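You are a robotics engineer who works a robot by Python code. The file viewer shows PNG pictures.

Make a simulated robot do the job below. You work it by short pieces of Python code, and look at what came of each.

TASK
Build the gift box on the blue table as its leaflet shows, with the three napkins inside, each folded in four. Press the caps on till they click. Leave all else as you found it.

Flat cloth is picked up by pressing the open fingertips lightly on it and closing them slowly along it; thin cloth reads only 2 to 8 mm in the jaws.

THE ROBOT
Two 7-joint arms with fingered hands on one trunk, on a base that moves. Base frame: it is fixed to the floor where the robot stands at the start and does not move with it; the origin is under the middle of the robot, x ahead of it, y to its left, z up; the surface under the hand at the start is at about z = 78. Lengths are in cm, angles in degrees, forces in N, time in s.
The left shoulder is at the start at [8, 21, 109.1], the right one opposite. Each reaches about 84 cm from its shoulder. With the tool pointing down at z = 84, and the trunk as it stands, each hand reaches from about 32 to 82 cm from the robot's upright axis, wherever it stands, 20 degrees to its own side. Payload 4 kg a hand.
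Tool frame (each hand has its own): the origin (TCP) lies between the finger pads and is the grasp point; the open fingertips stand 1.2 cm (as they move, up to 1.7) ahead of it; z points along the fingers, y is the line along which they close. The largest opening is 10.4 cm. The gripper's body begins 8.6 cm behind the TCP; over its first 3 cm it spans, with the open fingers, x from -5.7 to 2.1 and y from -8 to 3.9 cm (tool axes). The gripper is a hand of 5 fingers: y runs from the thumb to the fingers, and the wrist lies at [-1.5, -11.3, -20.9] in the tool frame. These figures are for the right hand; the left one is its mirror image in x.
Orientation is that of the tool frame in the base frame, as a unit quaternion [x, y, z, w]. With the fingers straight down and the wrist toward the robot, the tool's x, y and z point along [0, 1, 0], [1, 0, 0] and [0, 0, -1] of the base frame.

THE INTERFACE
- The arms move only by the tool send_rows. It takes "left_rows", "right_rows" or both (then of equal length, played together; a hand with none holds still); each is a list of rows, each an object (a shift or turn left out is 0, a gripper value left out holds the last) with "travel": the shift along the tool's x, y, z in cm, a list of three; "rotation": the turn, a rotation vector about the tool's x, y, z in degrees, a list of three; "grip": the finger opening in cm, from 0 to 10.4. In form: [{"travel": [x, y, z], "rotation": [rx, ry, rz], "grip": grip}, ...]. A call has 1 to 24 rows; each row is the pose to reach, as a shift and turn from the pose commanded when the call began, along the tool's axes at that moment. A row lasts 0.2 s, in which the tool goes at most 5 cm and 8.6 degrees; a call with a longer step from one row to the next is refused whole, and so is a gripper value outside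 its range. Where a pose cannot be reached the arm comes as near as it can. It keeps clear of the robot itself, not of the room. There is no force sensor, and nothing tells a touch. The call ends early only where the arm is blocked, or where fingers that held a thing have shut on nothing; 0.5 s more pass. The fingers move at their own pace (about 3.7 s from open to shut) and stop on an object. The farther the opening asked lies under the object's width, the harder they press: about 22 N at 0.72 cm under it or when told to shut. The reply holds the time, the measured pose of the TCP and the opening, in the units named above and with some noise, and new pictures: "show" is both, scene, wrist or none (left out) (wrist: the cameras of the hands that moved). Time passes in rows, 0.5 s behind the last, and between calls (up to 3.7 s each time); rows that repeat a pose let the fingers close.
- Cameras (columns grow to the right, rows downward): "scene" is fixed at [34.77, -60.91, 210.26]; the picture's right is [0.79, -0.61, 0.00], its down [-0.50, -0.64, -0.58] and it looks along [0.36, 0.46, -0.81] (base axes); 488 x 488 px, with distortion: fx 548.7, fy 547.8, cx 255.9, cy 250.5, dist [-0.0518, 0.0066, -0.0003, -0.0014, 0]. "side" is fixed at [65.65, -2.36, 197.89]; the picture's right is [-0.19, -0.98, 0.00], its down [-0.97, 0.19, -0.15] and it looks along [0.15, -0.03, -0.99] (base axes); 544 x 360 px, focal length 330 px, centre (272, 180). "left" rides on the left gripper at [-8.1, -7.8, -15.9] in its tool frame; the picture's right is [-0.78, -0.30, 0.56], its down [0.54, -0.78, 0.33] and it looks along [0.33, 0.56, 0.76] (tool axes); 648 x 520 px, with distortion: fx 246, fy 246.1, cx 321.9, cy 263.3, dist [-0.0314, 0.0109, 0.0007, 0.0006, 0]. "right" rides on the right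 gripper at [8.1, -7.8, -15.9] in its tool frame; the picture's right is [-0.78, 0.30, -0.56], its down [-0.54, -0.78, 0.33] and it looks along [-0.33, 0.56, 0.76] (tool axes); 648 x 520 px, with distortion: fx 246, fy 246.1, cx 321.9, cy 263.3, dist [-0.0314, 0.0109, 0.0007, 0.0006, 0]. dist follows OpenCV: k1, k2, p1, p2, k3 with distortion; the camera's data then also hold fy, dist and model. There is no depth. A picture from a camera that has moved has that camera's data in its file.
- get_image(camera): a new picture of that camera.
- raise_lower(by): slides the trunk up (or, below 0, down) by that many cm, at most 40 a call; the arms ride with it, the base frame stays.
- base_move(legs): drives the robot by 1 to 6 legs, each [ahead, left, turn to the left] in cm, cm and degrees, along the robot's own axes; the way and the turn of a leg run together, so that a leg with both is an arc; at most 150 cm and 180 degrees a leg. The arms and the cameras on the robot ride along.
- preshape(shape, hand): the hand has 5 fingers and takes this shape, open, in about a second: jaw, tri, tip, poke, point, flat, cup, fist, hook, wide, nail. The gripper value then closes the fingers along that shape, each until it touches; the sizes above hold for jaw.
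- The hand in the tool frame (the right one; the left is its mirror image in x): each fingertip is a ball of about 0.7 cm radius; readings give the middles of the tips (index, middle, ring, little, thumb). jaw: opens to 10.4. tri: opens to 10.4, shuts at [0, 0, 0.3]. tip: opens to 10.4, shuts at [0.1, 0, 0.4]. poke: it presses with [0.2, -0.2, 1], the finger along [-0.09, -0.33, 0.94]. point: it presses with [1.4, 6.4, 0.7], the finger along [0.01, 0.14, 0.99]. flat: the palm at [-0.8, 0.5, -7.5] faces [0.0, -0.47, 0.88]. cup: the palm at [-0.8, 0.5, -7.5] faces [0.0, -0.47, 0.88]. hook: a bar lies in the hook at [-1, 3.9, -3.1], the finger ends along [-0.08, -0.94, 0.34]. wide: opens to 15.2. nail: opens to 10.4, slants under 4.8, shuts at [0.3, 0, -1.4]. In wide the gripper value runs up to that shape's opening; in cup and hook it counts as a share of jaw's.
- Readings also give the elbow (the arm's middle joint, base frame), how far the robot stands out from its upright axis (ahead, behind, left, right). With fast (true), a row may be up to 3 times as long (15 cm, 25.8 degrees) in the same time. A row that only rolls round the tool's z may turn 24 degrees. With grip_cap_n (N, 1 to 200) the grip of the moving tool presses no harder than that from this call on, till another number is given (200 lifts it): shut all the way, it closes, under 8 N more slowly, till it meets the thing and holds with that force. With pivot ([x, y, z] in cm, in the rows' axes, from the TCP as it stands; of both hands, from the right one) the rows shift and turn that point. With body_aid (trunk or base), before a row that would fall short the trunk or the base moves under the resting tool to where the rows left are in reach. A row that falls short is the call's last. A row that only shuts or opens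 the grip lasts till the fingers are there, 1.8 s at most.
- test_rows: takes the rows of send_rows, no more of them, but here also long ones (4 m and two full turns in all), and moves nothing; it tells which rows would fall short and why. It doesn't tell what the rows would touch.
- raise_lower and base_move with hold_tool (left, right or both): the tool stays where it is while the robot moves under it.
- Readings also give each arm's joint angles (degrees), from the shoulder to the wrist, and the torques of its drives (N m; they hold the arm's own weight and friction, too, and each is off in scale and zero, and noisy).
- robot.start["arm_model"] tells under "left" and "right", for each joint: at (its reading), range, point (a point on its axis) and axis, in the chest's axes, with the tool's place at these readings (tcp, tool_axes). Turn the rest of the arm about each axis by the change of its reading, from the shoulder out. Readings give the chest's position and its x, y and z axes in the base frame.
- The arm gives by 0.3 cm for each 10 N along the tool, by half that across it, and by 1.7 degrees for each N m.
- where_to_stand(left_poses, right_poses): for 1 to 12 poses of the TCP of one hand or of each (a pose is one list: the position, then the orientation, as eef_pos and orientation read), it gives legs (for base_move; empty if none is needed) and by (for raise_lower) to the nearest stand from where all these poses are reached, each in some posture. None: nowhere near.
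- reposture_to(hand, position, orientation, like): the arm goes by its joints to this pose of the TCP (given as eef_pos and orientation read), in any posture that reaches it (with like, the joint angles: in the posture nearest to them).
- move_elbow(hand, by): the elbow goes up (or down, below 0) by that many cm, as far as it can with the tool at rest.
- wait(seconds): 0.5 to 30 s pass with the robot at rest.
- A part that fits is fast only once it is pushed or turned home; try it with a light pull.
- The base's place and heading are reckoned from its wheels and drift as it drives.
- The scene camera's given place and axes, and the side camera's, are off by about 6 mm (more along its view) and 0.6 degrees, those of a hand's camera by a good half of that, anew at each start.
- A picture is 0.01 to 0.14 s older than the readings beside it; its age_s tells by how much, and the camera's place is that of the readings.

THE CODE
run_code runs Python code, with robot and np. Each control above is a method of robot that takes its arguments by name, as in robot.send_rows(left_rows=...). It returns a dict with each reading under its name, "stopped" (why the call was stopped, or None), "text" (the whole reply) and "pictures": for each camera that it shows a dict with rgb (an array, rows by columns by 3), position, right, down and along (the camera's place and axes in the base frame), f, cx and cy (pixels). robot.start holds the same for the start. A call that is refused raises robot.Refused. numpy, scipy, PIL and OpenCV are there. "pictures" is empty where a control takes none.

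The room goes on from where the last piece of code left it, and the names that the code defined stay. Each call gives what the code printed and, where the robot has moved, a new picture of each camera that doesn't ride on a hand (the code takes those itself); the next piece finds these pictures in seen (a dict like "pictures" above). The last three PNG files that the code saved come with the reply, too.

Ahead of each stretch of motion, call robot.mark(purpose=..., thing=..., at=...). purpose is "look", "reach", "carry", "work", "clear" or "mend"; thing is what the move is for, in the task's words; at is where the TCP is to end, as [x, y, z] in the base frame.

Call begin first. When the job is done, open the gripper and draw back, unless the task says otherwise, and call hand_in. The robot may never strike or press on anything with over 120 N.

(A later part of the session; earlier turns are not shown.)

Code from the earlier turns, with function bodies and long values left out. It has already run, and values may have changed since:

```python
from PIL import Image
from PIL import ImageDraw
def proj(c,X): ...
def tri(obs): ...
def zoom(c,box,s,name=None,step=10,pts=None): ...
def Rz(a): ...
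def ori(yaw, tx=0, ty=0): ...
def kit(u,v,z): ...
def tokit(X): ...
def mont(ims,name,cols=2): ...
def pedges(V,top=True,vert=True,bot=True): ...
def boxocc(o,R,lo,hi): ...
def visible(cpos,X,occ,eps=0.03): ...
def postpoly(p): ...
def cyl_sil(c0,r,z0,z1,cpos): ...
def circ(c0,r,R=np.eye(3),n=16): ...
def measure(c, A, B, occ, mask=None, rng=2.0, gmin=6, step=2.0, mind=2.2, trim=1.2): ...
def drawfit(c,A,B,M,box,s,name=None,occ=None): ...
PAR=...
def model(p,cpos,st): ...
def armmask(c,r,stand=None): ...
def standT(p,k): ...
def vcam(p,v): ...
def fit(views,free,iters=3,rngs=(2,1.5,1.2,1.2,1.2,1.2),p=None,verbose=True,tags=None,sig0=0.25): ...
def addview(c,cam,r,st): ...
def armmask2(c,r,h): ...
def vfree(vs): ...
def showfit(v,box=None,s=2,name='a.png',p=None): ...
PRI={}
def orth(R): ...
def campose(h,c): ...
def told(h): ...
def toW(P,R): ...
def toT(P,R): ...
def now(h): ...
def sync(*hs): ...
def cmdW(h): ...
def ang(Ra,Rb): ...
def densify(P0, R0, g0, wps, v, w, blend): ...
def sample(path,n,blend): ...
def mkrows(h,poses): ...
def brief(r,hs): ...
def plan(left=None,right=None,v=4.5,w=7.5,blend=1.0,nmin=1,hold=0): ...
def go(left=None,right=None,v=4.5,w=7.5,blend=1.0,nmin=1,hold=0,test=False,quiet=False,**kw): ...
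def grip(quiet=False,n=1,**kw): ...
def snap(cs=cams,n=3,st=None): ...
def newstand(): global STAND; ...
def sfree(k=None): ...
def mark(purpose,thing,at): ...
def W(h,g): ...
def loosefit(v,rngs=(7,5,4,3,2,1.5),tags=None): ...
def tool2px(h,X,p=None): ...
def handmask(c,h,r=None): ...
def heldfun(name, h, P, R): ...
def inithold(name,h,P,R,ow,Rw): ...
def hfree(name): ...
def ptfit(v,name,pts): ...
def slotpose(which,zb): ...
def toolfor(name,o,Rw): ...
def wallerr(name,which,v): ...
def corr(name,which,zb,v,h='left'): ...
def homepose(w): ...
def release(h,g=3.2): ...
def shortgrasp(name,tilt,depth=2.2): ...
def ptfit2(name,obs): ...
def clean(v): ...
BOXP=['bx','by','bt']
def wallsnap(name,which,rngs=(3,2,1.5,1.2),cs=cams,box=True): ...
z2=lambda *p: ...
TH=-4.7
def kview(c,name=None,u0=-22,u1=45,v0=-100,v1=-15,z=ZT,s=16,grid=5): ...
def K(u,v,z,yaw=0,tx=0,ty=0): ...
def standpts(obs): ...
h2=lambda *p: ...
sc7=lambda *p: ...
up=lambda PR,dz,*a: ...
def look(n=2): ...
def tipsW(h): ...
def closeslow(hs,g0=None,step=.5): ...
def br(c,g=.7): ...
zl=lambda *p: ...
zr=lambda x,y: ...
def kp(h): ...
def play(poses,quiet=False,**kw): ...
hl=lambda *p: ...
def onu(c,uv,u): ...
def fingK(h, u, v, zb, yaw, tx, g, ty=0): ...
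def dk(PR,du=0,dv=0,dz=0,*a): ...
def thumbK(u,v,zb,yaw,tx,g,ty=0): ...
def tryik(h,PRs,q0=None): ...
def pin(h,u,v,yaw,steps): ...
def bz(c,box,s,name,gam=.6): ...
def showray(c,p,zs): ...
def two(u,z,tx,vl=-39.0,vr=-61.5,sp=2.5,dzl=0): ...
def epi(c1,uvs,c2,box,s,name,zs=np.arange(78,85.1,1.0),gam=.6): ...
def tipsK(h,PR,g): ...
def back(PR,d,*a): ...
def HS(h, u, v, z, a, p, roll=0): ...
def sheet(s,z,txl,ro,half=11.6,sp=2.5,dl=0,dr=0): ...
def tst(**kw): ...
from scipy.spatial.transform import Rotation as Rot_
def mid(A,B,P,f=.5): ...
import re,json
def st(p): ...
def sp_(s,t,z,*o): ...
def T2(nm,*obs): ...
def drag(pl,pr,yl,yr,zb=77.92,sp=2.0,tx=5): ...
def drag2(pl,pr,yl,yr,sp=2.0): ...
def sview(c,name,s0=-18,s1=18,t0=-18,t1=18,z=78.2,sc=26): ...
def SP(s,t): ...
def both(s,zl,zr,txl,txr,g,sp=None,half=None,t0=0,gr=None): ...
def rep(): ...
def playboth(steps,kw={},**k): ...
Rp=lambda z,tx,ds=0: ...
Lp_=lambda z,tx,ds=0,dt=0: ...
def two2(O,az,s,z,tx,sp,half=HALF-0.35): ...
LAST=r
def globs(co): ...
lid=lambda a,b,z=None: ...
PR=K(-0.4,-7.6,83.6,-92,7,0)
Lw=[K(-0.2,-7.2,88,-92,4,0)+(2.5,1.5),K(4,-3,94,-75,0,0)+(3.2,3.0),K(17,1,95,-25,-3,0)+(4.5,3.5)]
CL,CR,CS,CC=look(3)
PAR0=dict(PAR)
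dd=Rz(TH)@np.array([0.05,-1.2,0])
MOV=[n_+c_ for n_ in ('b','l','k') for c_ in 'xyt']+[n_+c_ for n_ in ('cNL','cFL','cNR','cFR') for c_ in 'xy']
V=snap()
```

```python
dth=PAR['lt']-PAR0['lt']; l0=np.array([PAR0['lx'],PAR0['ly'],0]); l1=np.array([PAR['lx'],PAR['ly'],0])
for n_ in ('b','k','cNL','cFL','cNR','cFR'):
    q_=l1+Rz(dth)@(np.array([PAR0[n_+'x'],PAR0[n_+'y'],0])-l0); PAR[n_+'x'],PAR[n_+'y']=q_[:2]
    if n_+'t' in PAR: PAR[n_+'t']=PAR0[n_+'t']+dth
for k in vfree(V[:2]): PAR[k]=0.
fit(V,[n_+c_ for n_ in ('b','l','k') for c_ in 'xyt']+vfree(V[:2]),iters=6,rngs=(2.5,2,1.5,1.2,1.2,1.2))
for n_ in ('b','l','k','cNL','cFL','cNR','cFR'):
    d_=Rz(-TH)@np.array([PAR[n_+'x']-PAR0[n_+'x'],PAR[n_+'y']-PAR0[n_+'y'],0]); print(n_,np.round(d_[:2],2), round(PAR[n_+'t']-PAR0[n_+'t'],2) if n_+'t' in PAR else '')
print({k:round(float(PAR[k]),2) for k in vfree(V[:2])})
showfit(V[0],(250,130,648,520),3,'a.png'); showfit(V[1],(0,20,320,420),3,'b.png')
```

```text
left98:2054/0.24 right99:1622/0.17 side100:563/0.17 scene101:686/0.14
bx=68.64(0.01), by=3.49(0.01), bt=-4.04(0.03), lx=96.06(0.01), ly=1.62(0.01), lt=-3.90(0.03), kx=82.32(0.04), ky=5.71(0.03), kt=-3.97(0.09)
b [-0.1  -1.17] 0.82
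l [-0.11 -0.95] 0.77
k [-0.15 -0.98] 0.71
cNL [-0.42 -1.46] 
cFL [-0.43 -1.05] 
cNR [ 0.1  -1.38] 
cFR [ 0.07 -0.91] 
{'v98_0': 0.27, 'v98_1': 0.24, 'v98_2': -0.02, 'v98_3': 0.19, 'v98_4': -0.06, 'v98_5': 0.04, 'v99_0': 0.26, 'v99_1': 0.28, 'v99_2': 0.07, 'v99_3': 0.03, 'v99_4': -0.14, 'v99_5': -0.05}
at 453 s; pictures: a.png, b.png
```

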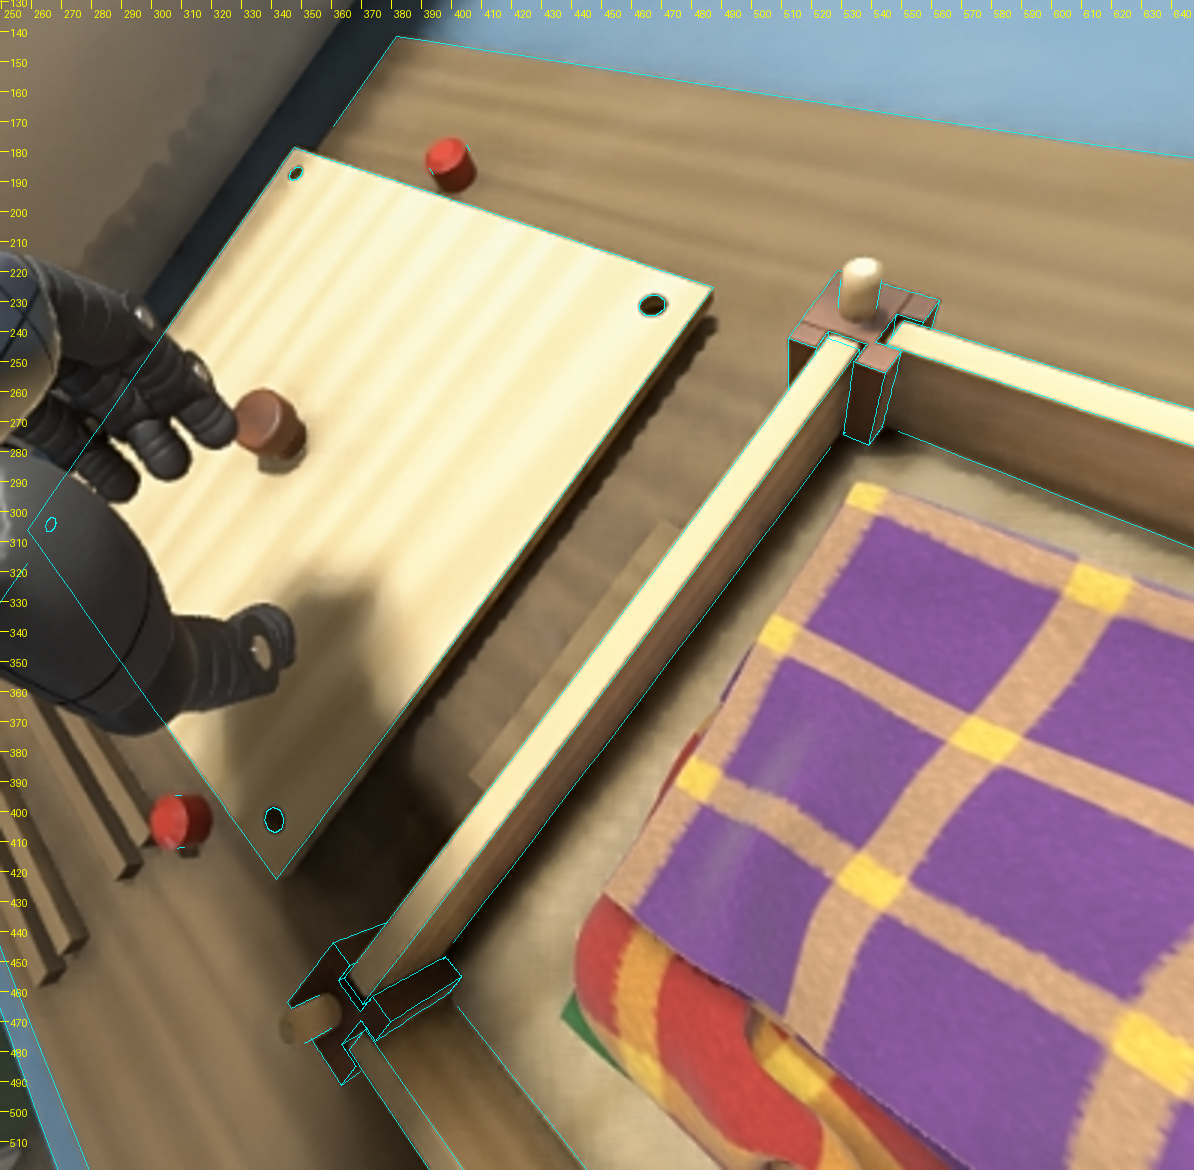

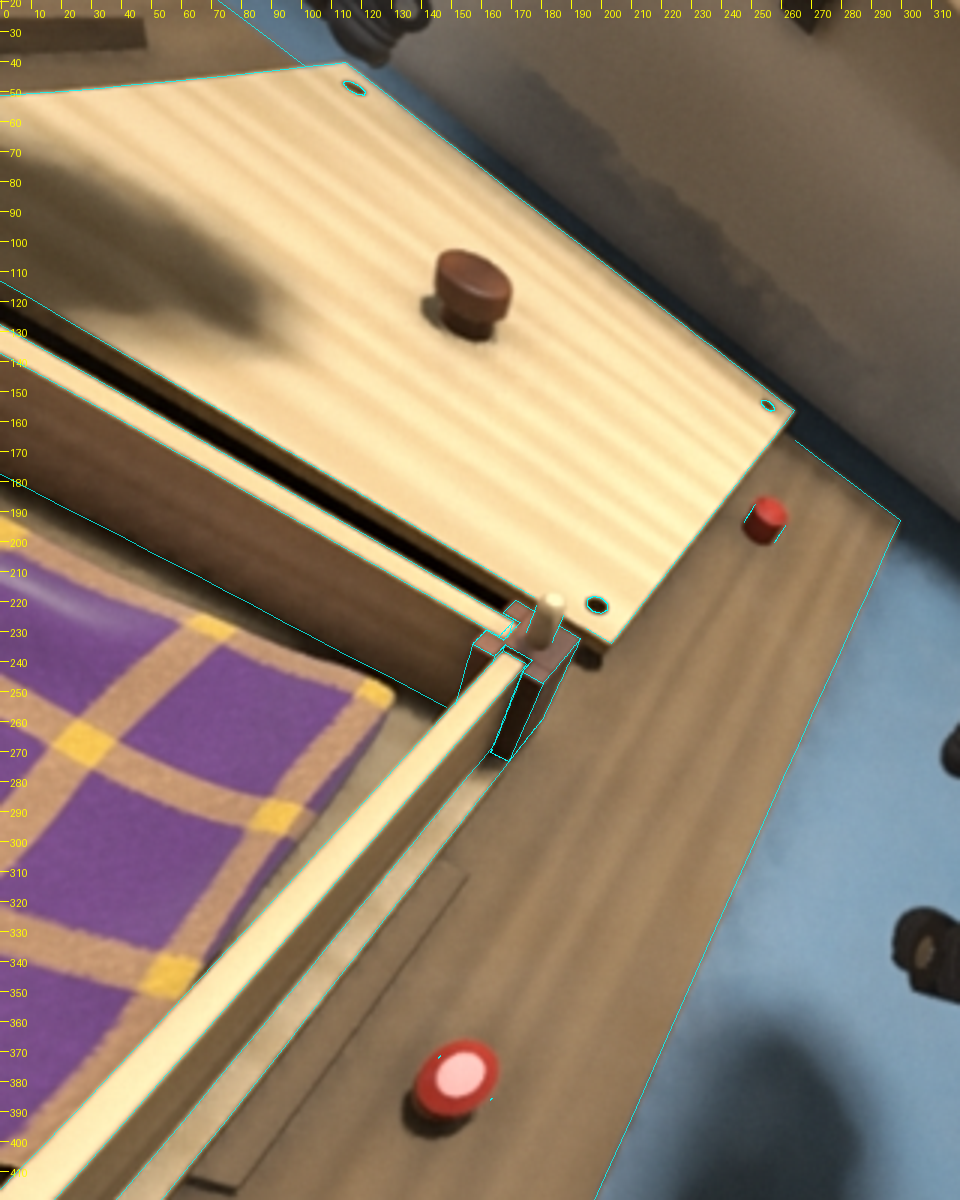

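```python
print({k:round(float(PAR[k]),2) for k in PAR if re.match('v9[45]_',k)})
for k in ('s3x','s3y','s3t'): PRI[k]=(PAR[k],0.5)
fit(V,[n_+c_ for n_ in ('b','l','k') for c_ in 'xyt']+sfree()+vfree(V[:2]),iters=4,rngs=(1.5,1.2,1.2,1.2))
print({k:round(float(PAR[k]),2) for k in vfree(V[:2])})
cl,cr,cs,cc=[vcam(PAR,v) for v in V]
for nm,a,b in [('FRcorner',(538,294),(123,250)),('s1',(508,341),(69,228)),('x1',(578,376),(27,267)),('e1',(616,326),(91,292))]: T2(nm,(cl,a),(cr,b))
T2('x2',(cl,(540,424)),(cs,(251.5,218.5))); T2('end',(cl,(455,432)),(cs,(237.5,211.5)),(cc,(220,279))); T2('red',(cl,(462,460)),(cs,(232,216)),(cc,(213,279)))
mont([zoom(cl,(310,245,370,300),12),zoom(cr,(130,90,190,145),12)],'a.png',2); bz(cl,(420,400,648,520),5,'b.png',.7); zoom(cc,(165,260,265,340),10,'c.png');
```

```text
{'v94_0': 0.0, 'v94_1': -0.01, 'v94_2': 0.05, 'v94_3': 0.1, 'v94_4': -0.06, 'v94_5': -0.12, 'v95_0': -0.01, 'v95_1': 0.0, 'v95_2': 0.14, 'v95_3': 0.13, 'v95_4': -0.2, 'v95_5': 0.13}
left98:2048/0.23 right99:1623/0.15 side100:584/0.17 scene101:686/0.12
bx=68.67(0.01), by=3.53(0.01), bt=-4.04(0.03), lx=96.08(0.01), ly=1.63(0.01), lt=-3.92(0.03), kx=82.33(0.04), ky=5.70(0.03), kt=-3.95(0.09), s3x=-0.21(0.04), s3y=0.11(0.04), s3t=0.27(0.05)
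{'v98_0': 0.01, 'v98_1': 0.01, 'v98_2': -0.01, 'v98_3': 0.05, 'v98_4': 0.03, 'v98_5': 0.03, 'v99_0': -0.01, 'v99_1': -0.01, 'v99_2': 0.07, 'v99_3': -0.01, 'v99_4': -0.12, 'v99_5': -0.03}
FRcorner [  8.2 -10.   82.5] [0.12, 0.12]
s1 [ 7.9 -5.2 81.8] [0.06, 0.06]
x1 [ 3.1 -5.8 81.8] [0.04, 0.04]
e1 [  3.3 -10.6  82. ] [0.02, 0.02]
x2 [ 3.4 -1.1 84.9] [0.03, 0.03]
end [ 6.6  3.6 84. ] [0.28, 0.24, 0.05]
red [ 5.3  5.6 82.3] [0.08, 0.12, 0.07]
at 453 s; pictures: a.png, b.png, c.png
```

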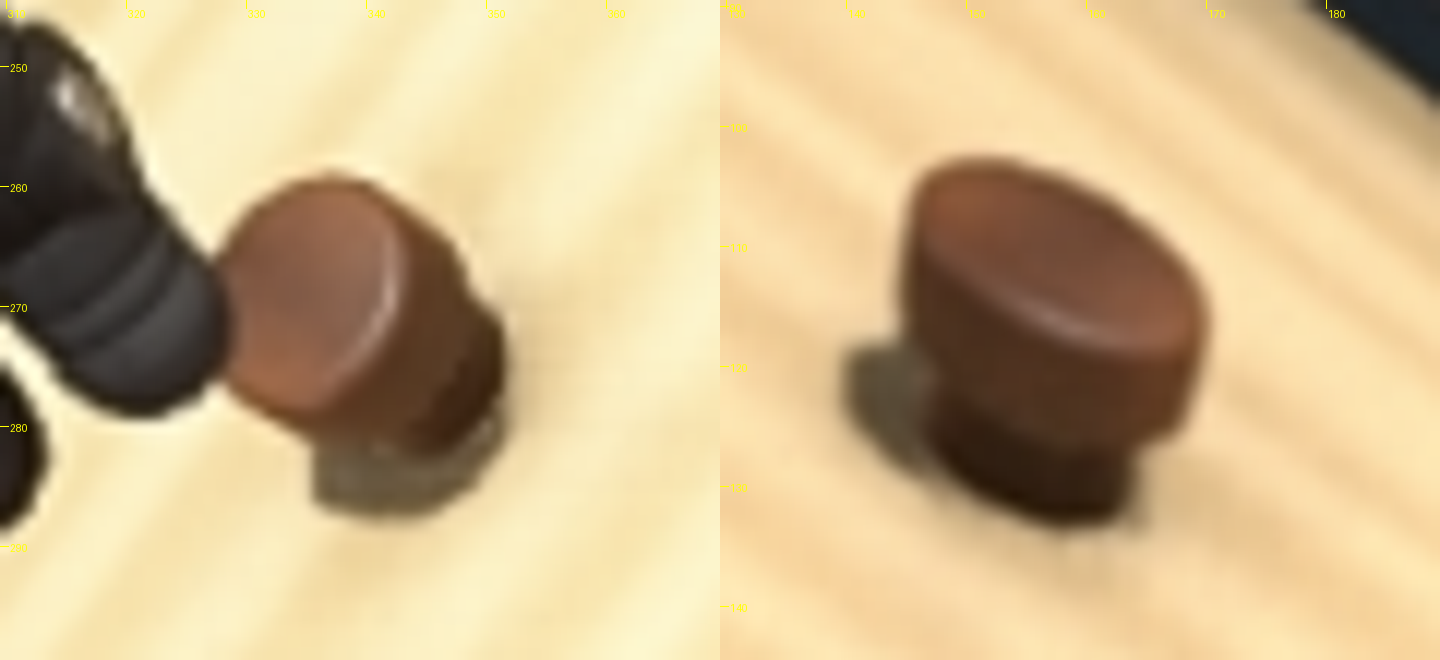

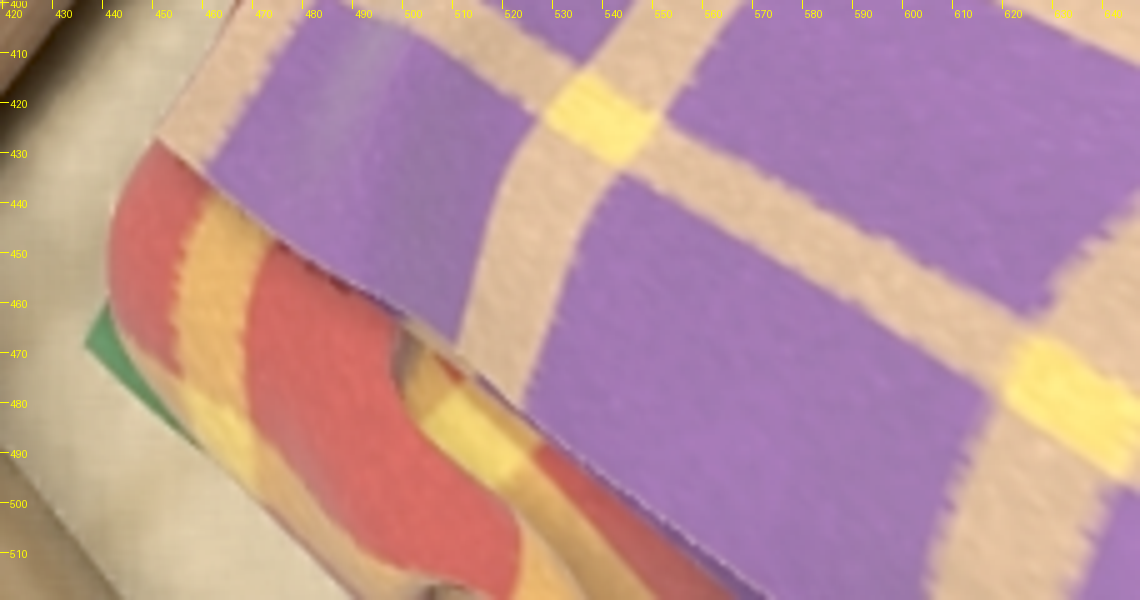

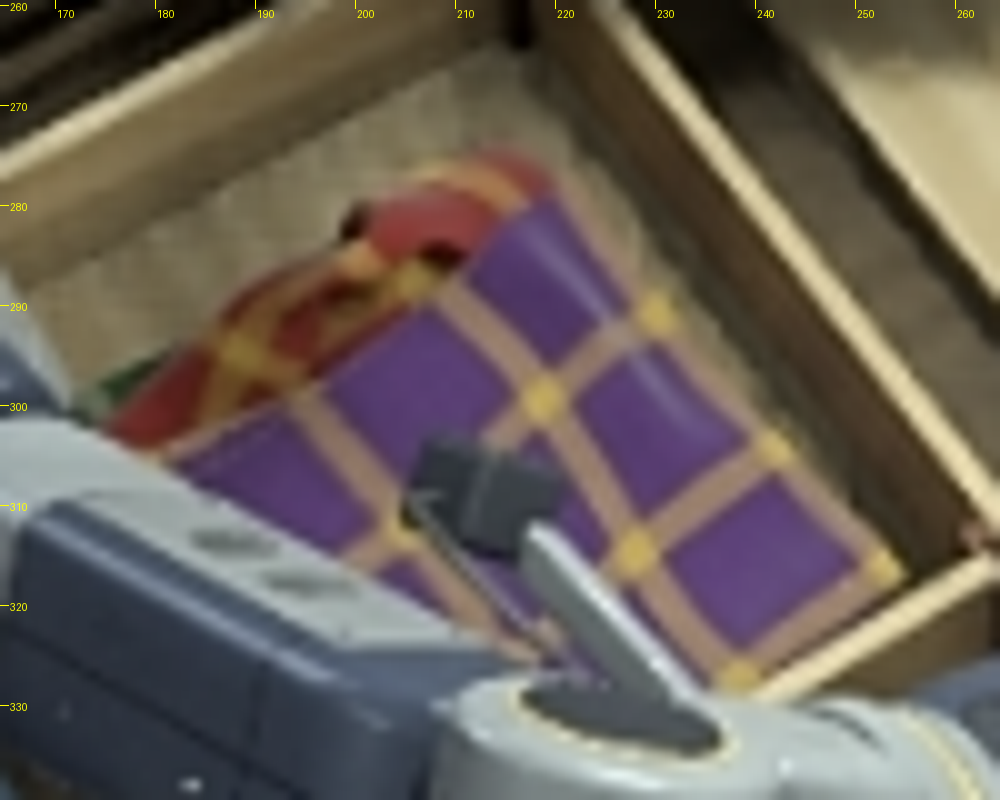

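```python
X,e=tri([(cl,(335.3,268.6)),(cr,(157.5,110.5))]); print(X,e,PAR['lx'],PAR['ly'])
th_=np.radians(np.arange(0,360,15))
def circ(c0,r_,z): return np.c_[c0[0]+r_*np.cos(th_),c0[1]+r_*np.sin(th_),np.full(len(th_),z)]
def dots(c,box,s,curves,gam=.6):
    c2=dict(c); c2['rgb']=(255*(c['rgb']/255.)**gam).astype(np.uint8); I=zoom(c2,box,s); D=ImageDraw.Draw(I)
    for k,Xs in enumerate(curves):
        for p in np.array(proj(c,Xs))[:,:2]:
            x,y=(p[0]-box[0]+.5)*s,(p[1]-box[1]+.5)*s; D.ellipse([x-1.5,y-1.5,x+1.5,y+1.5],fill=[(0,255,255),(0,255,0),(255,0,255),(255,255,0)][k%4])
    return I
c0=(PAR['lx'],PAR['ly']); cv=[circ(c0,1.4,84.7),circ(c0,1.4,83.45),circ(c0,1.0,81.74)]
mont([dots(cl,(310,245,370,300),14,cv),dots(cr,(130,90,190,145),14,cv)],'a.png',2)
print(LAST['robot x, y, heading'],LAST['chest position'])
```

```text
[95.77  1.6  84.84] [0.04, 0.04] 96.07959005611355 1.6330020539074817
[27.23, 5.77, -5.2] [27.8, 5.71, 108.35]
at 453 s; pictures: a.png
```

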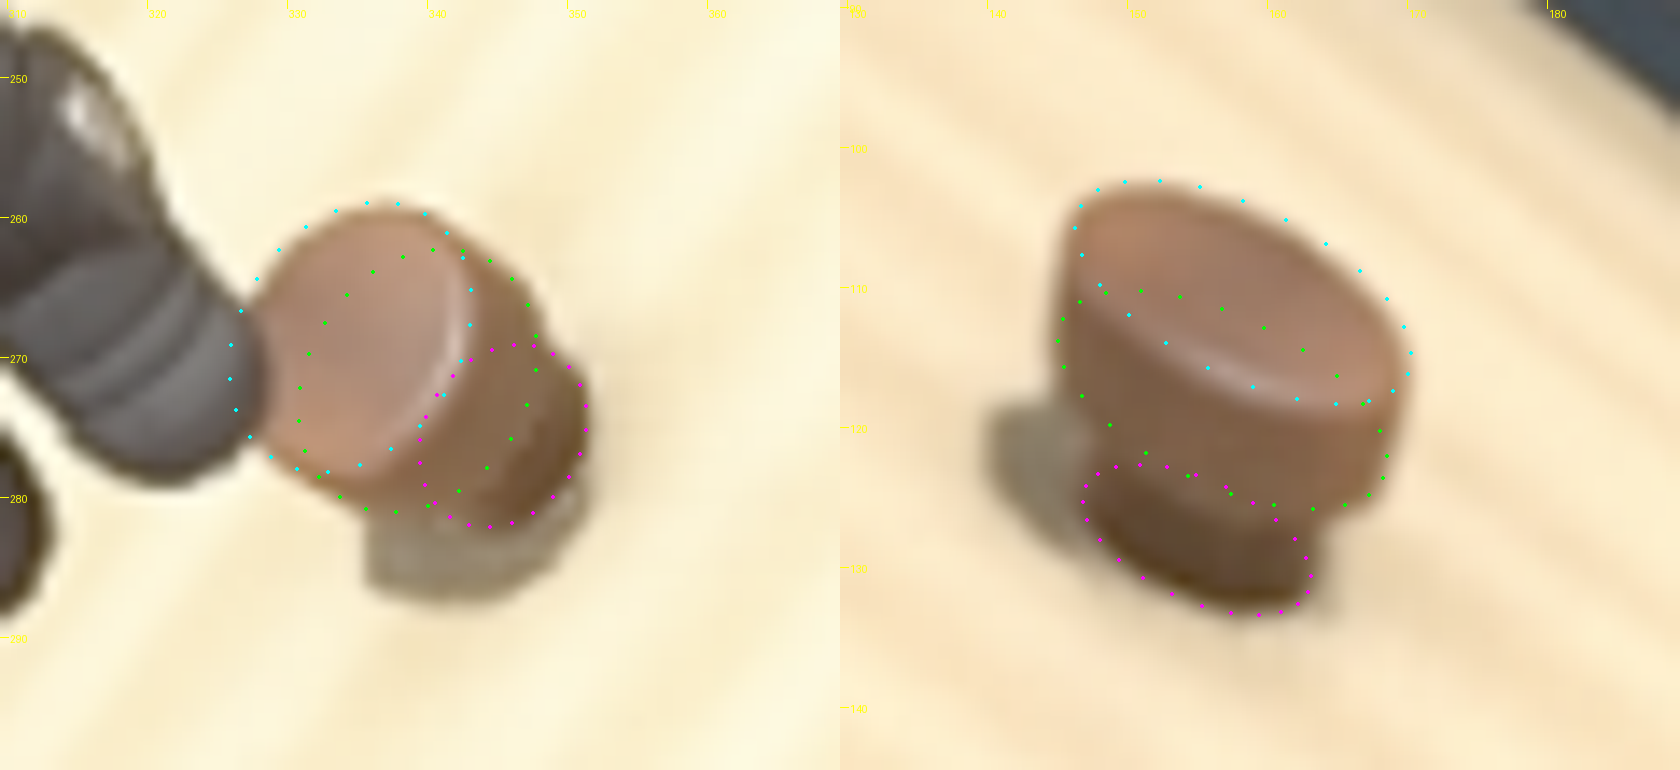

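```python
import cv2
from scipy.ndimage import map_coordinates,gaussian_filter
from scipy.optimize import least_squares
print(V[0].keys(), {k:type(x) for k,x in V[0].items()})
def lidpts(cam_l):
    la,lb,tk=PAR['la']+0.02,PAR['lb']+0.04,0.8; X=[];Tn=[];W_=[]
    for ax,sg in ((0,1),(0,-1),(1,1),(1,-1)):
        L_=(lb,la)[ax]; off=(la,lb)[ax]*sg
        for t in np.arange(-L_+.4,L_-.3,.4):
            p=np.zeros(3); p[ax]=off; p[1-ax]=t; d=np.zeros(3); d[1-ax]=1
            X.append(p);Tn.append(d);W_.append(0)
            if (cam_l[ax]-off)*sg>3: X.append(p-[0,0,tk]);Tn.append(d);W_.append(1)
    for sa in (1,-1):
        for sb in (1,-1):
            for t in np.radians(np.arange(0,360,20)):
                X.append([sa*10.5+.47*np.cos(t),sb*12.5+.47*np.sin(t),0]);Tn.append([-np.sin(t),np.cos(t),0]);W_.append(2)
    return np.array(X,float),np.array(Tn,float),np.array(W_)
def edgesearch(c,uv,nrm,rng,mask=None,gmin=5):
    if 'blur' not in c: c['blur']=[gaussian_filter(c['rgb'][...,k].astype(float),.6) for k in range(3)]
    ds=np.arange(-rng-1,rng+1.01,.25); P_=uv[:,None,:]+nrm[:,None,:]*ds[None,:,None]
    I=np.stack([map_coordinates(b,[P_[...,1],P_[...,0]],order=1,mode='nearest') for b in c['blur']],-1)
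    G=np.linalg.norm(I[:,4:]-I[:,:-4],axis=-1)/np.sqrt(3); dm=ds[2:-2]
    k=np.argmax(G*(1-.15*(dm/(rng+.5))**2),1); ok=(k>1)&(k<len(dm)-2); k=np.clip(k,2,len(dm)-3); i=np.arange(len(k))
    g0,gm,gp=G[i,k],G[i,k-2],G[i,k+2]; den=gm-2*g0+gp
    off=dm[k]+np.clip(np.where(den<-1e-6,.5*(gm-gp)/np.minimum(den,-1e-6),0),-1,1)*.5
    H,Wd=c['rgb'].shape[:2]; ok&=(g0>gmin)&(uv[:,0]>3)&(uv[:,1]>3)&(uv[:,0]<Wd-4)&(uv[:,1]<H-4)
    if mask is not None: ok&=~mask[np.clip(uv[:,1].round().astype(int),0,H-1),np.clip(uv[:,0].round().astype(int),0,Wd-1)].astype(bool)
    return off,ok
def pj(c,X): return np.array(proj(c,X))[:,:2]
def lidfit(cs,o,R,masks=None,rngs=(4,3,2,1.5,1.2),verbose=True):
    for rng in rngs:
        obs=[]
        for ci,c in enumerate(cs):
            X,Tn,kind=lidpts(R.T@(np.array(c['position'])-o)); Xw=o+X@R.T
            front=(Xw-c['position'])@np.array(c['along'])>4; dirn=(Xw-c['position']); front&=(dirn@np.array(c['along']))/np.linalg.norm(dirn,axis=1)>.5
            uv=pj(c,Xw); tg=pj(c,Xw+.02*Tn@R.T)-uv; pxcm=np.linalg.norm(tg,axis=1)/.02; tg/=np.linalg.norm(tg,axis=1)[:,None]+1e-9; nr=np.c_[-tg[:,1],tg[:,0]]
            off,ok=edgesearch(c,uv,nr,rng,None if masks is None else masks[ci]); ok&=front
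            sep=np.abs(((pj(c,Xw+R[:,2]*.8)-uv)*nr).sum(1)); ok&=~((kind==1)&(sep<2.5)); ok&=~((kind==2)&(pxcm<3))
            obs.append((c,X[ok],uv[ok]+nr[ok]*off[ok,None],nr[ok]))
        def rs(x,parts=False):
            Rx=Rot_.from_rotvec(np.radians(x[3:])).as_matrix()@R
            out=[((pj(c,o+x[:3]+X@Rx.T)-m)*nr).sum(1) if len(X) else np.zeros(0) for c,X,m,nr in obs]
            return out if parts else np.r_[np.concatenate(out),x*.02]
        so=least_squares(rs,np.zeros(6),loss='cauchy',f_scale=.25); parts=rs(so.x,True)
        o=o+so.x[:3]; R=Rot_.from_rotvec(np.radians(so.x[3:])).as_matrix()@R
    if verbose: print('lidfit',[(len(p),round(float(np.median(np.abs(p))*1.48),2)) for p in parts if len(p)])
    return o,R
def boxframe(): return np.array([PAR['bx'],PAR['by'],PAR['zp']]),Rz(PAR['bt'])
def lidrep(o,R):
    b,Rb=boxframe(); print(' lid top centre in box frame',np.round(Rb.T@(o-b),3),'rot',np.round(np.degrees(Rot_.from_matrix(Rb.T@R).as_rotvec()),2))
def lidshow(c,o,R,box=None,s=2,name=None,extra=[]):
    X,_,_=lidpts(R.T@(np.array(c['position'])-o)); Xw=o+X@R.T; Xw=Xw[(Xw-c['position'])@np.array(c['along'])>4]
    I=dots(c,box or (0,0)+c['rgb'].shape[1::-1],s,[Xw]+extra,gam=.8)
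    if name: I.save(name)
    return I
o0=np.array([PAR['lx'],PAR['ly'],PAR['zl']]); Rl0=Rz(PAR['lt']); lidrep(o0,Rl0)
MK=lambda v:v.get('mask')
for sel in ([0],[1],[2],[0,1],[0,1,2,3]):
    o,R=lidfit([[cl,cr,cs,cc][i] for i in sel],o0+[.1,.1,0],Rl0,[MK(V[i]) for i in sel]); print(sel,end=''); lidrep(o,R)
```

```text
dict_keys(['c', 'cam', 'stand', 'st', 'id', 'r', 'mask']) {'c': <class 'dict'>, 'cam': <class 'str'>, 'stand': <class 'int'>, 'st': <class 'dict'>, 'id': <class 'int'>, 'r': <class 'dict'>, 'mask': <class 'numpy.ndarray'>}
 lid top centre in box frame [27.47  0.04 -4.76] rot [0.   0.   0.13]
lidfit [(226, 0.15)]
[0] lid top centre in box frame [27.55  0.06 -4.88] rot [-0.16 -0.01  0.08]
lidfit [(291, 0.17)]
[1] lid top centre in box frame [27.5   0.08 -4.79] rot [-0.16 -0.02  0.03]
lidfit [(200, 0.25)]
[2] lid top centre in box frame [27.54  0.09 -5.  ] rot [-0.63  0.18  0.04]
lidfit [(226, 0.2), (292, 0.19)]
[0, 1] lid top centre in box frame [27.54  0.08 -4.83] rot [-0.07 -0.05  0.09]
lidfit [(225, 0.23), (292, 0.2), (200, 0.28), (234, 0.19)]
[0, 1, 2, 3] lid top centre in box frame [27.52  0.08 -4.82] rot [-0.09 -0.01  0.11]
at 453 s; pictures: none, as the robot has not moved
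```

```python
PAR_la=(PAR['la'],PAR['lb'])
def lidpts(cam_l):
    la,lb,tk=PAR['la'],PAR['lb'],0.8; X=[];Tn=[];W_=[]
    for ax,sg in ((0,1),(0,-1),(1,1),(1,-1)):
        L_=(lb,la)[ax]; off=(la,lb)[ax]*sg
        for t in np.arange(-L_+.4,L_-.3,.4):
            p=np.zeros(3); p[ax]=off; p[1-ax]=t; d=np.zeros(3); d[1-ax]=1
            X.append(p);Tn.append(d);W_.append(0)
            if (cam_l[ax]-off)*sg>3: X.append(p-[0,0,tk]);Tn.append(d);W_.append(1)
    for sa in (1,-1):
        for sb in (1,-1):
            for t in np.radians(np.arange(0,360,20)):
                X.append([sa*10.5+.47*np.cos(t),sb*12.5+.47*np.sin(t),0]);Tn.append([-np.sin(t),np.cos(t),0]);W_.append(2)
    return np.array(X,float),np.array(Tn,float),np.array(W_)
Rg=ori(-25+TH,-1.2,0); Pg=np.array([PAR['lx'],PAR['ly'],83.0])-Rg@np.array([0.12,0,0])
PRg=(Pg,Rg)
Lw=[up(PRg,4.5,4.6,3.0),PRg+(4.6,1.2)]
tst(left=Lw+[up(PRg,9.8,4.6)])
mark('reach','lid, by its knob',Pg)
go(left=Lw); rep()
V=snap(); cl,cr,cs,cc=[vcam(PAR,v) for v in V]
for sel in ([0],[1]):
    o,R=lidfit([[cl,cr][i] for i in sel],o0,Rl0,[MK(V[i]) for i in sel]); print(sel,end=''); lidrep(o,R)
    if sel==[0]: oL,RL=o,R
lidshow(cl,oL,RL,None,2,'a.png'); zoom(cr,(100,60,220,160),7,'b.png');
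```

```text
['11 rows; every row is in reach']
t=455.7 stopped=None
 left: uvz=[27.29 -0.95 82.98] err=[-0.06 -0.06 -0.02] open=4.51 q=[12, 81, -83, 52, 67, -53, 19]
left [[-0.65, 2.98, 0.39], [1.12, 2.96, 0.45], [-0.04, -3.13, 0.28]] [82.67 82.6  82.62]
right [[0.61, 2.65, 0.44], [-1.05, 2.68, 0.36], [-0.02, -2.76, 0.31]] [95.9  95.98 95.09]
lidfit [(195, 0.13)]
[0] lid top centre in box frame [27.5  -0.01 -4.88] rot [ 0.06 -0.01  0.12]
lidfit [(235, 0.18)]
[1] lid top centre in box frame [27.4   0.06 -4.88] rot [-0.04  0.06  0.1 ]
at 456 s; pictures: scene, side, a.png, b.png
```

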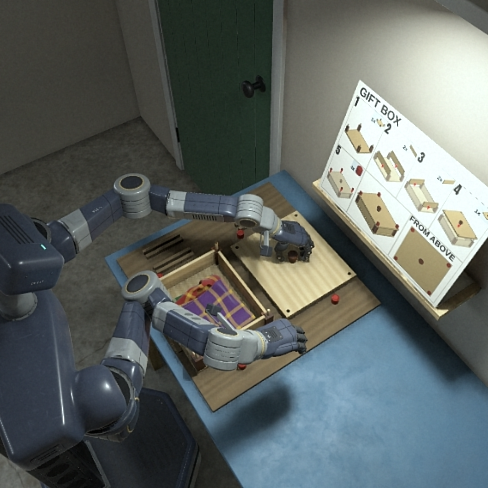

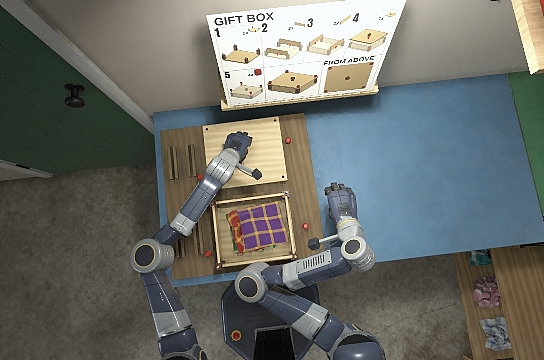

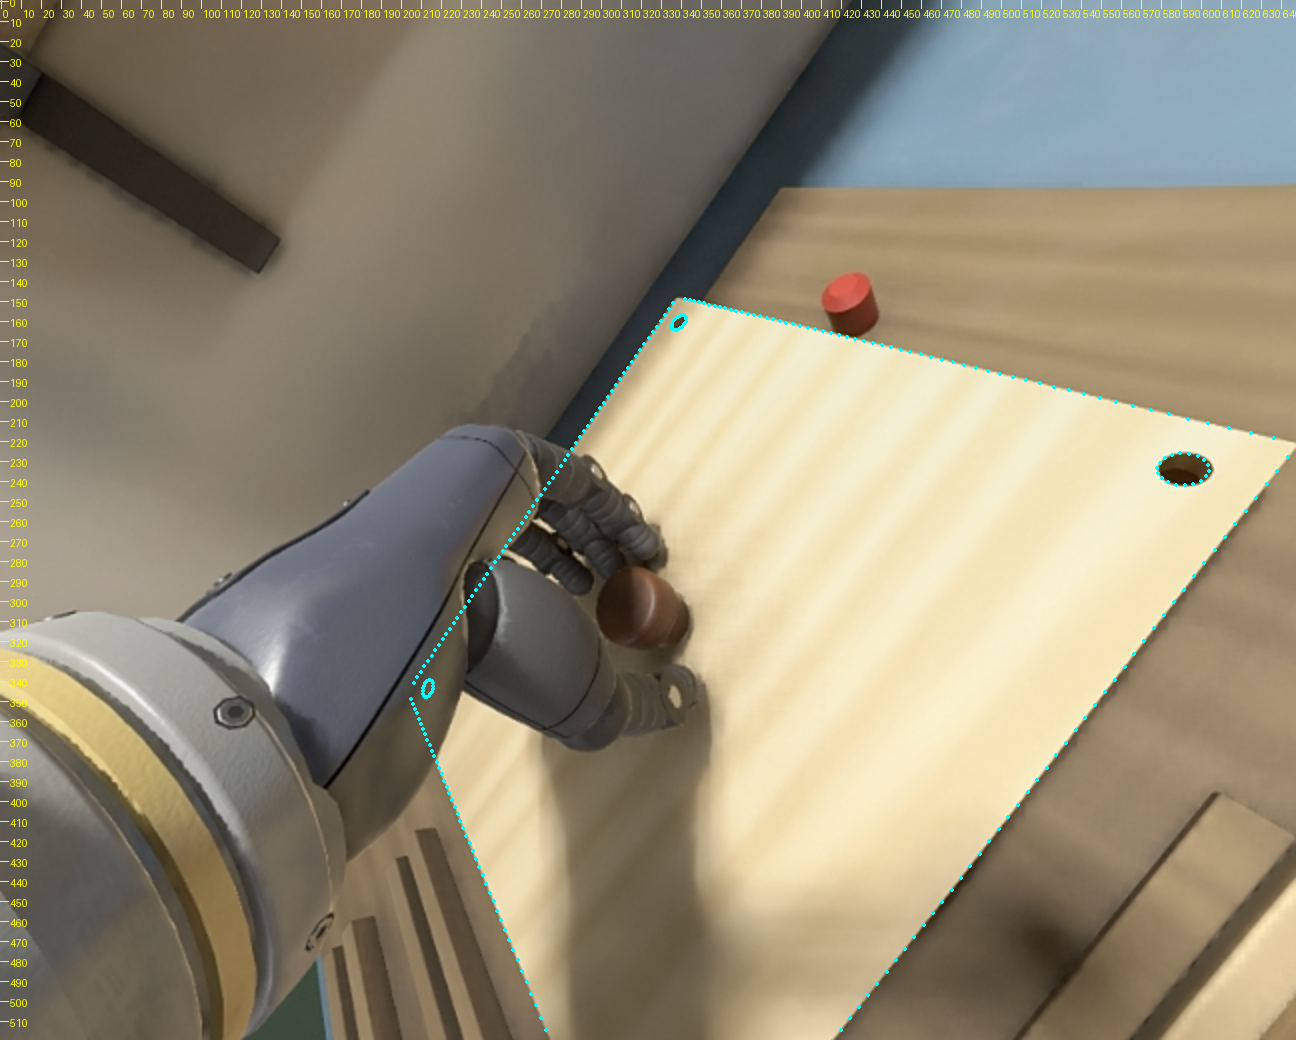

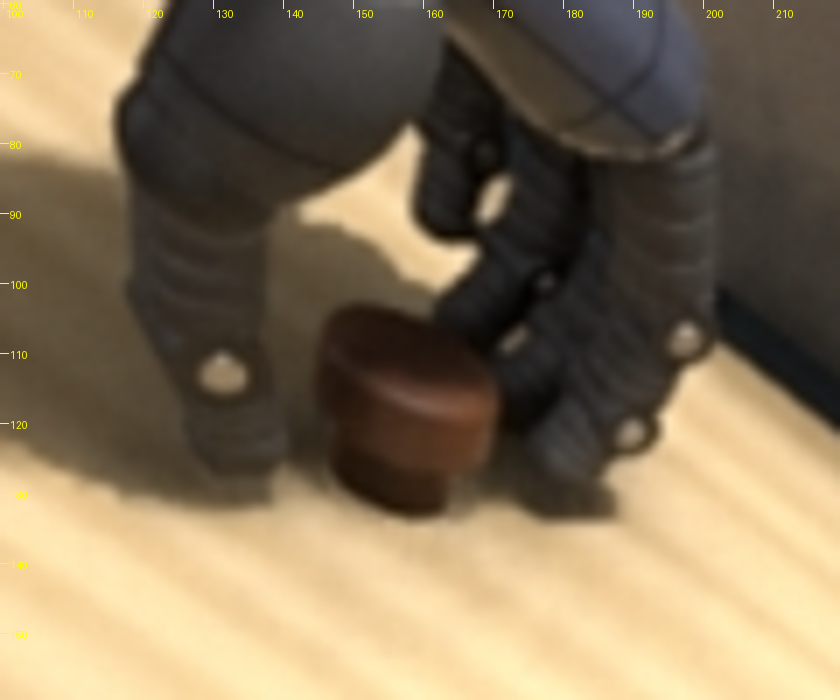

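```python
PRg2=up(PRg,-0.1)
r=play({'left':[toT(*PRg2)+(g,) for g in (3.8,3.1,2.5,1.9,1.2,0,0)]},grip_cap_n=16); rep()
mark('carry','lid onto the pins',kit(0,-1.2,92))
go(left=[up(PRg2,2.0,0,0.8)]); rep()
V=snap(); cl,cr,cs,cc=[vcam(PAR,v) for v in V]
oL,RL=lidfit([cl],o0+[0,0,1.9],Rl0,[MK(V[0])],rngs=(12,8,5,3,2,1.5,1.2)); lidrep(oL,RL)
o,R=lidfit([cr],oL,RL,[MK(V[1])]); lidrep(o,R)
lidshow(cl,oL,RL,None,2,'a.png'); lidshow(cr,oL,RL,(0,0,300,280),4,'b.png');
```

```text
t=458.7 stopped=None
 left: uvz=[27.29 -0.94 82.93] err=[-0.05 -0.06  0.03] open=2.15 q=[12, 81, -83, 52, 67, -53, 19]
left [[-0.56, 1.89, 0.34], [1.15, 1.85, 0.34], [-0.04, -1.15, 0.22]] [82.63 82.63 82.68]
right [[0.61, 2.65, 0.44], [-1.05, 2.68, 0.36], [-0.02, -2.76, 0.31]] [95.88 95.97 95.08]
t=460.3 stopped=None
 left: uvz=[27.24 -0.96 84.93] err=[-0.1  -0.07  0.03] open=2.15 q=[12, 83, -81, 53, 68, -55, 19]
left [[-0.56, 1.89, 0.34], [1.07, 1.72, 0.34], [-0.06, -1.33, 0.16]] [84.64 84.63 84.74]
right [[0.61, 2.65, 0.44], [-1.05, 2.68, 0.36], [-0.02, -2.76, 0.31]] [95.88 95.97 95.08]
lidfit [(196, 0.17)]
 lid top centre in box frame [27.86 -0.22 -2.56] rot [0.14 2.2  0.24]
lidfit [(228, 0.18)]
 lid top centre in box frame [27.76 -0.15 -2.59] rot [0.02 2.28 0.16]
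at 460 s; pictures: scene, side, a.png, b.png
```

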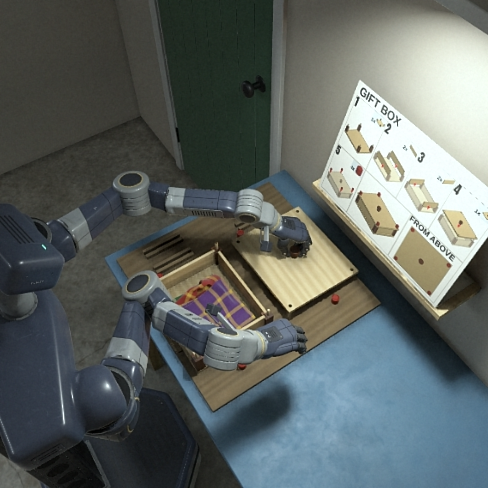

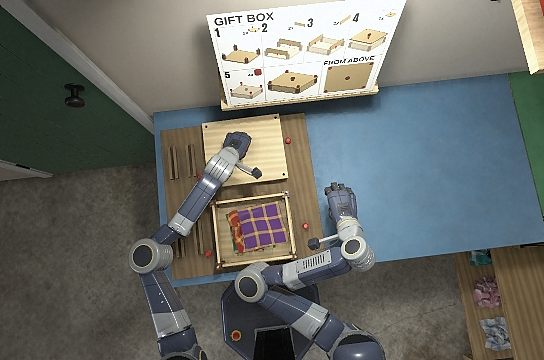

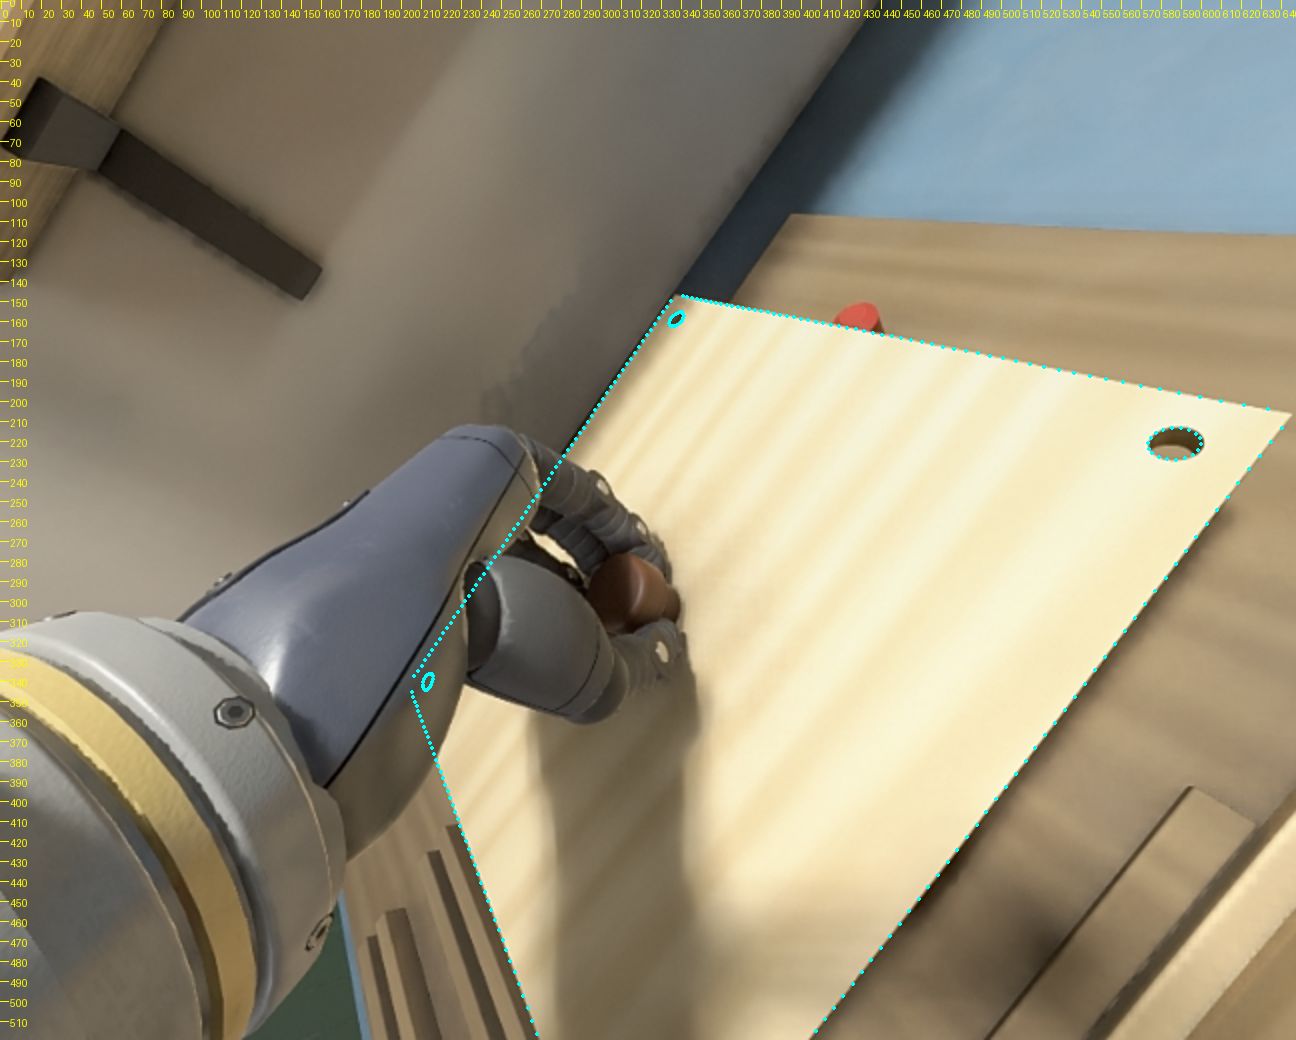

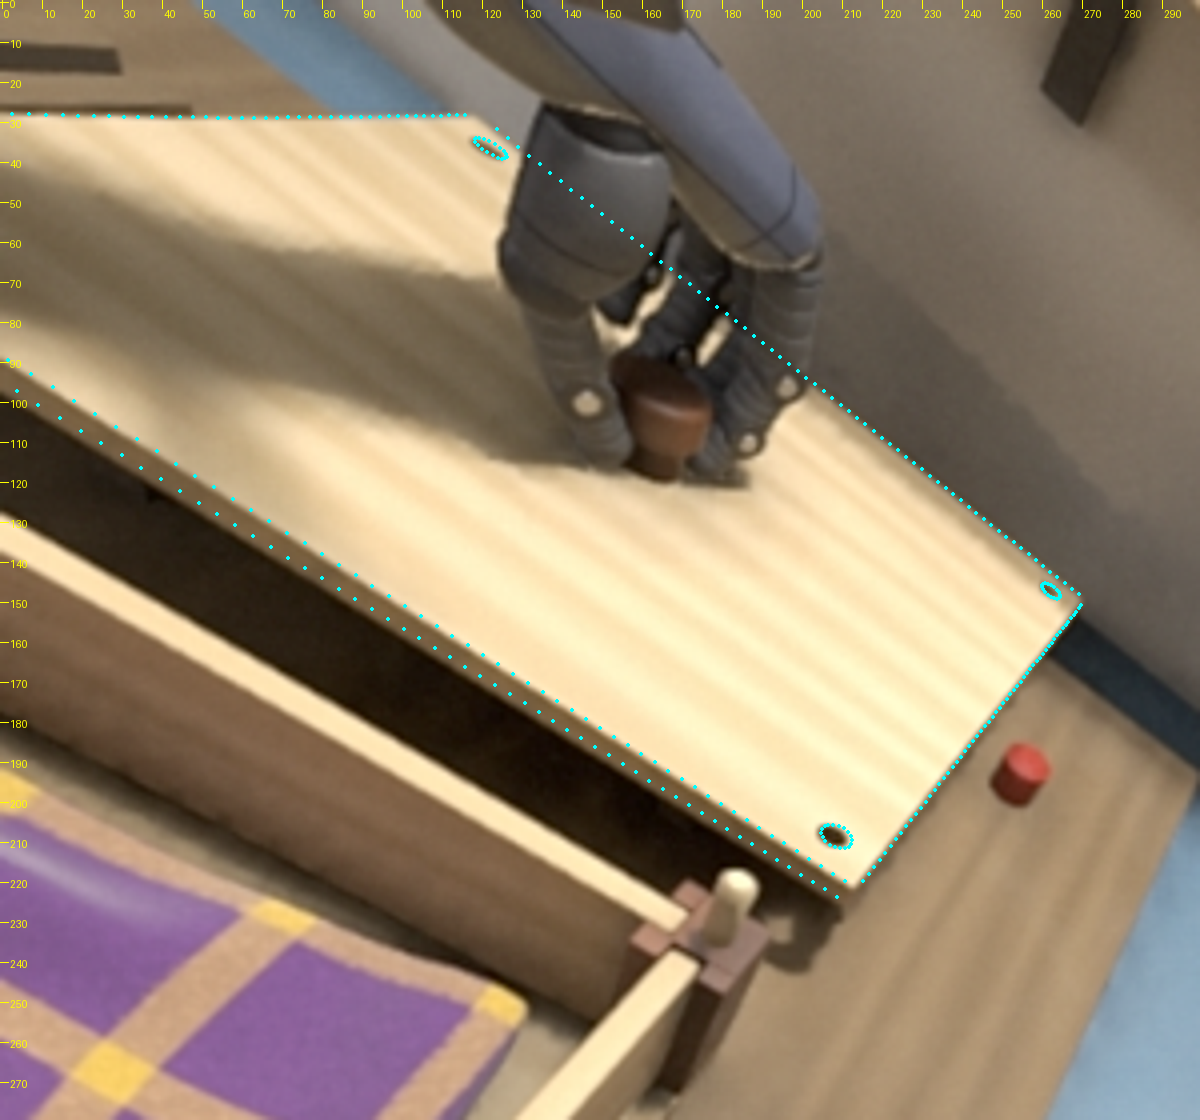

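```python
AM=robot.start['arm_model']; print(AM['right']['at'],AM['right']['range']); print(AM['right']['axis']); print(AM['right']['point']); print(LAST['right_joint angles'],LAST['right_elbow'],LAST['chest position'])
def fkpts(h,q):
    m=AM[h]; R=np.eye(3); t=np.zeros(3); out=[]
    for i in range(7):
        p=R@np.array(m['point'][i])+t; ax=R@np.array(m['axis'][i]); ax/=np.linalg.norm(ax); out.append(p)
        Q_=Rot_.from_rotvec(ax*np.radians(q[i]-m['at'][i])).as_matrix(); R=Q_@R; t=Q_@(t-p)+p
    out.append(R@np.array(m['tcp'])+t)
    Cx=np.array(LAST['chest axes']).T; c=np.array(LAST['chest position'])
    return np.array([tokit(toW(c+Cx@p,np.eye(3))[0]) for p in out])
print(np.round(fkpts('right',LAST['right_joint angles']),1))
PRr=K(0,-29,96,35,-15,0)
for q0 in (AM['right']['at'],[60,88,-60,110,60,-90,30],[-60,88,60,110,-60,-90,-30]):
    tryik('right',[PRr],q0=np.array(q0,float))
```

```text
[-51.01, 83.87, 46.07, 85.15, -61.29, -98.46, -19.49] [[-107.0, 107.0], [-66.0, 124.0], [-147.0, 147.0], [2.0, 147.0], [-164.0, 164.0], [-115.0, 115.0], [-172.0, 172.0]]
[[0.0027, 0.0015, -1.0], [0.7772, -0.6292, 0.0011], [0.6259, 0.7729, -0.1039], [0.4927, -0.4952, -0.7155], [0.6552, -0.3299, 0.6796], [-0.2655, -0.9428, -0.2017], [0.6032, 0.0008, -0.7976]]
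[[7.69, -21.18, 7.0], [7.71, -21.17, 0.0], [13.34, -14.21, -0.94], [25.28, 2.81, -4.5], [30.42, -1.96, 2.35], [43.79, -8.69, 16.21], [48.01, -8.69, 10.63]]
[-47.2, 78.2, 65.9, 123.4, -47.7, -97.5, -60.4] [54.0, 4.9, 101.3] [27.86, 5.69, 108.28]
[[-33.6 -23.7 115.3]
 [-33.6 -23.6 108.3]
 [-27.6 -17.2 106.4]
 [-14.9  -1.1 101.3]
 [-14.6 -10.  105.5]
 [ -9.8 -27.6 114.6]
 [ -4.7 -27.6 109.8]
 [  5.  -26.1  96. ]]
[  0. -29.  96.] (array([ -24.06,  111.09,   92.27,  118.53,  -66.15, -109.98, -124.2 ]), np.float64(0.0014587299322589794), np.float64(5.02282939279236), array([ 58.78,  -5.1 , 120.05]))
[  0. -29.  96.] (array([ 80.59,  57.06, -53.4 , 118.55,  83.46, -83.89, -11.74]), np.float64(0.0005646800523571927), np.float64(26.410756929827343), array([ 33.24, -40.57,  91.76]))
[  0. -29.  96.] (array([ -24.06,  111.25,   92.36,  118.53,  -66.26, -109.83, -124.26]), np.float64(0.0014530180859702322), np.float64(5.167030869962346), array([ 58.75,  -5.11, 120.13]))
at 460 s; pictures: none, as the robot has not moved
```

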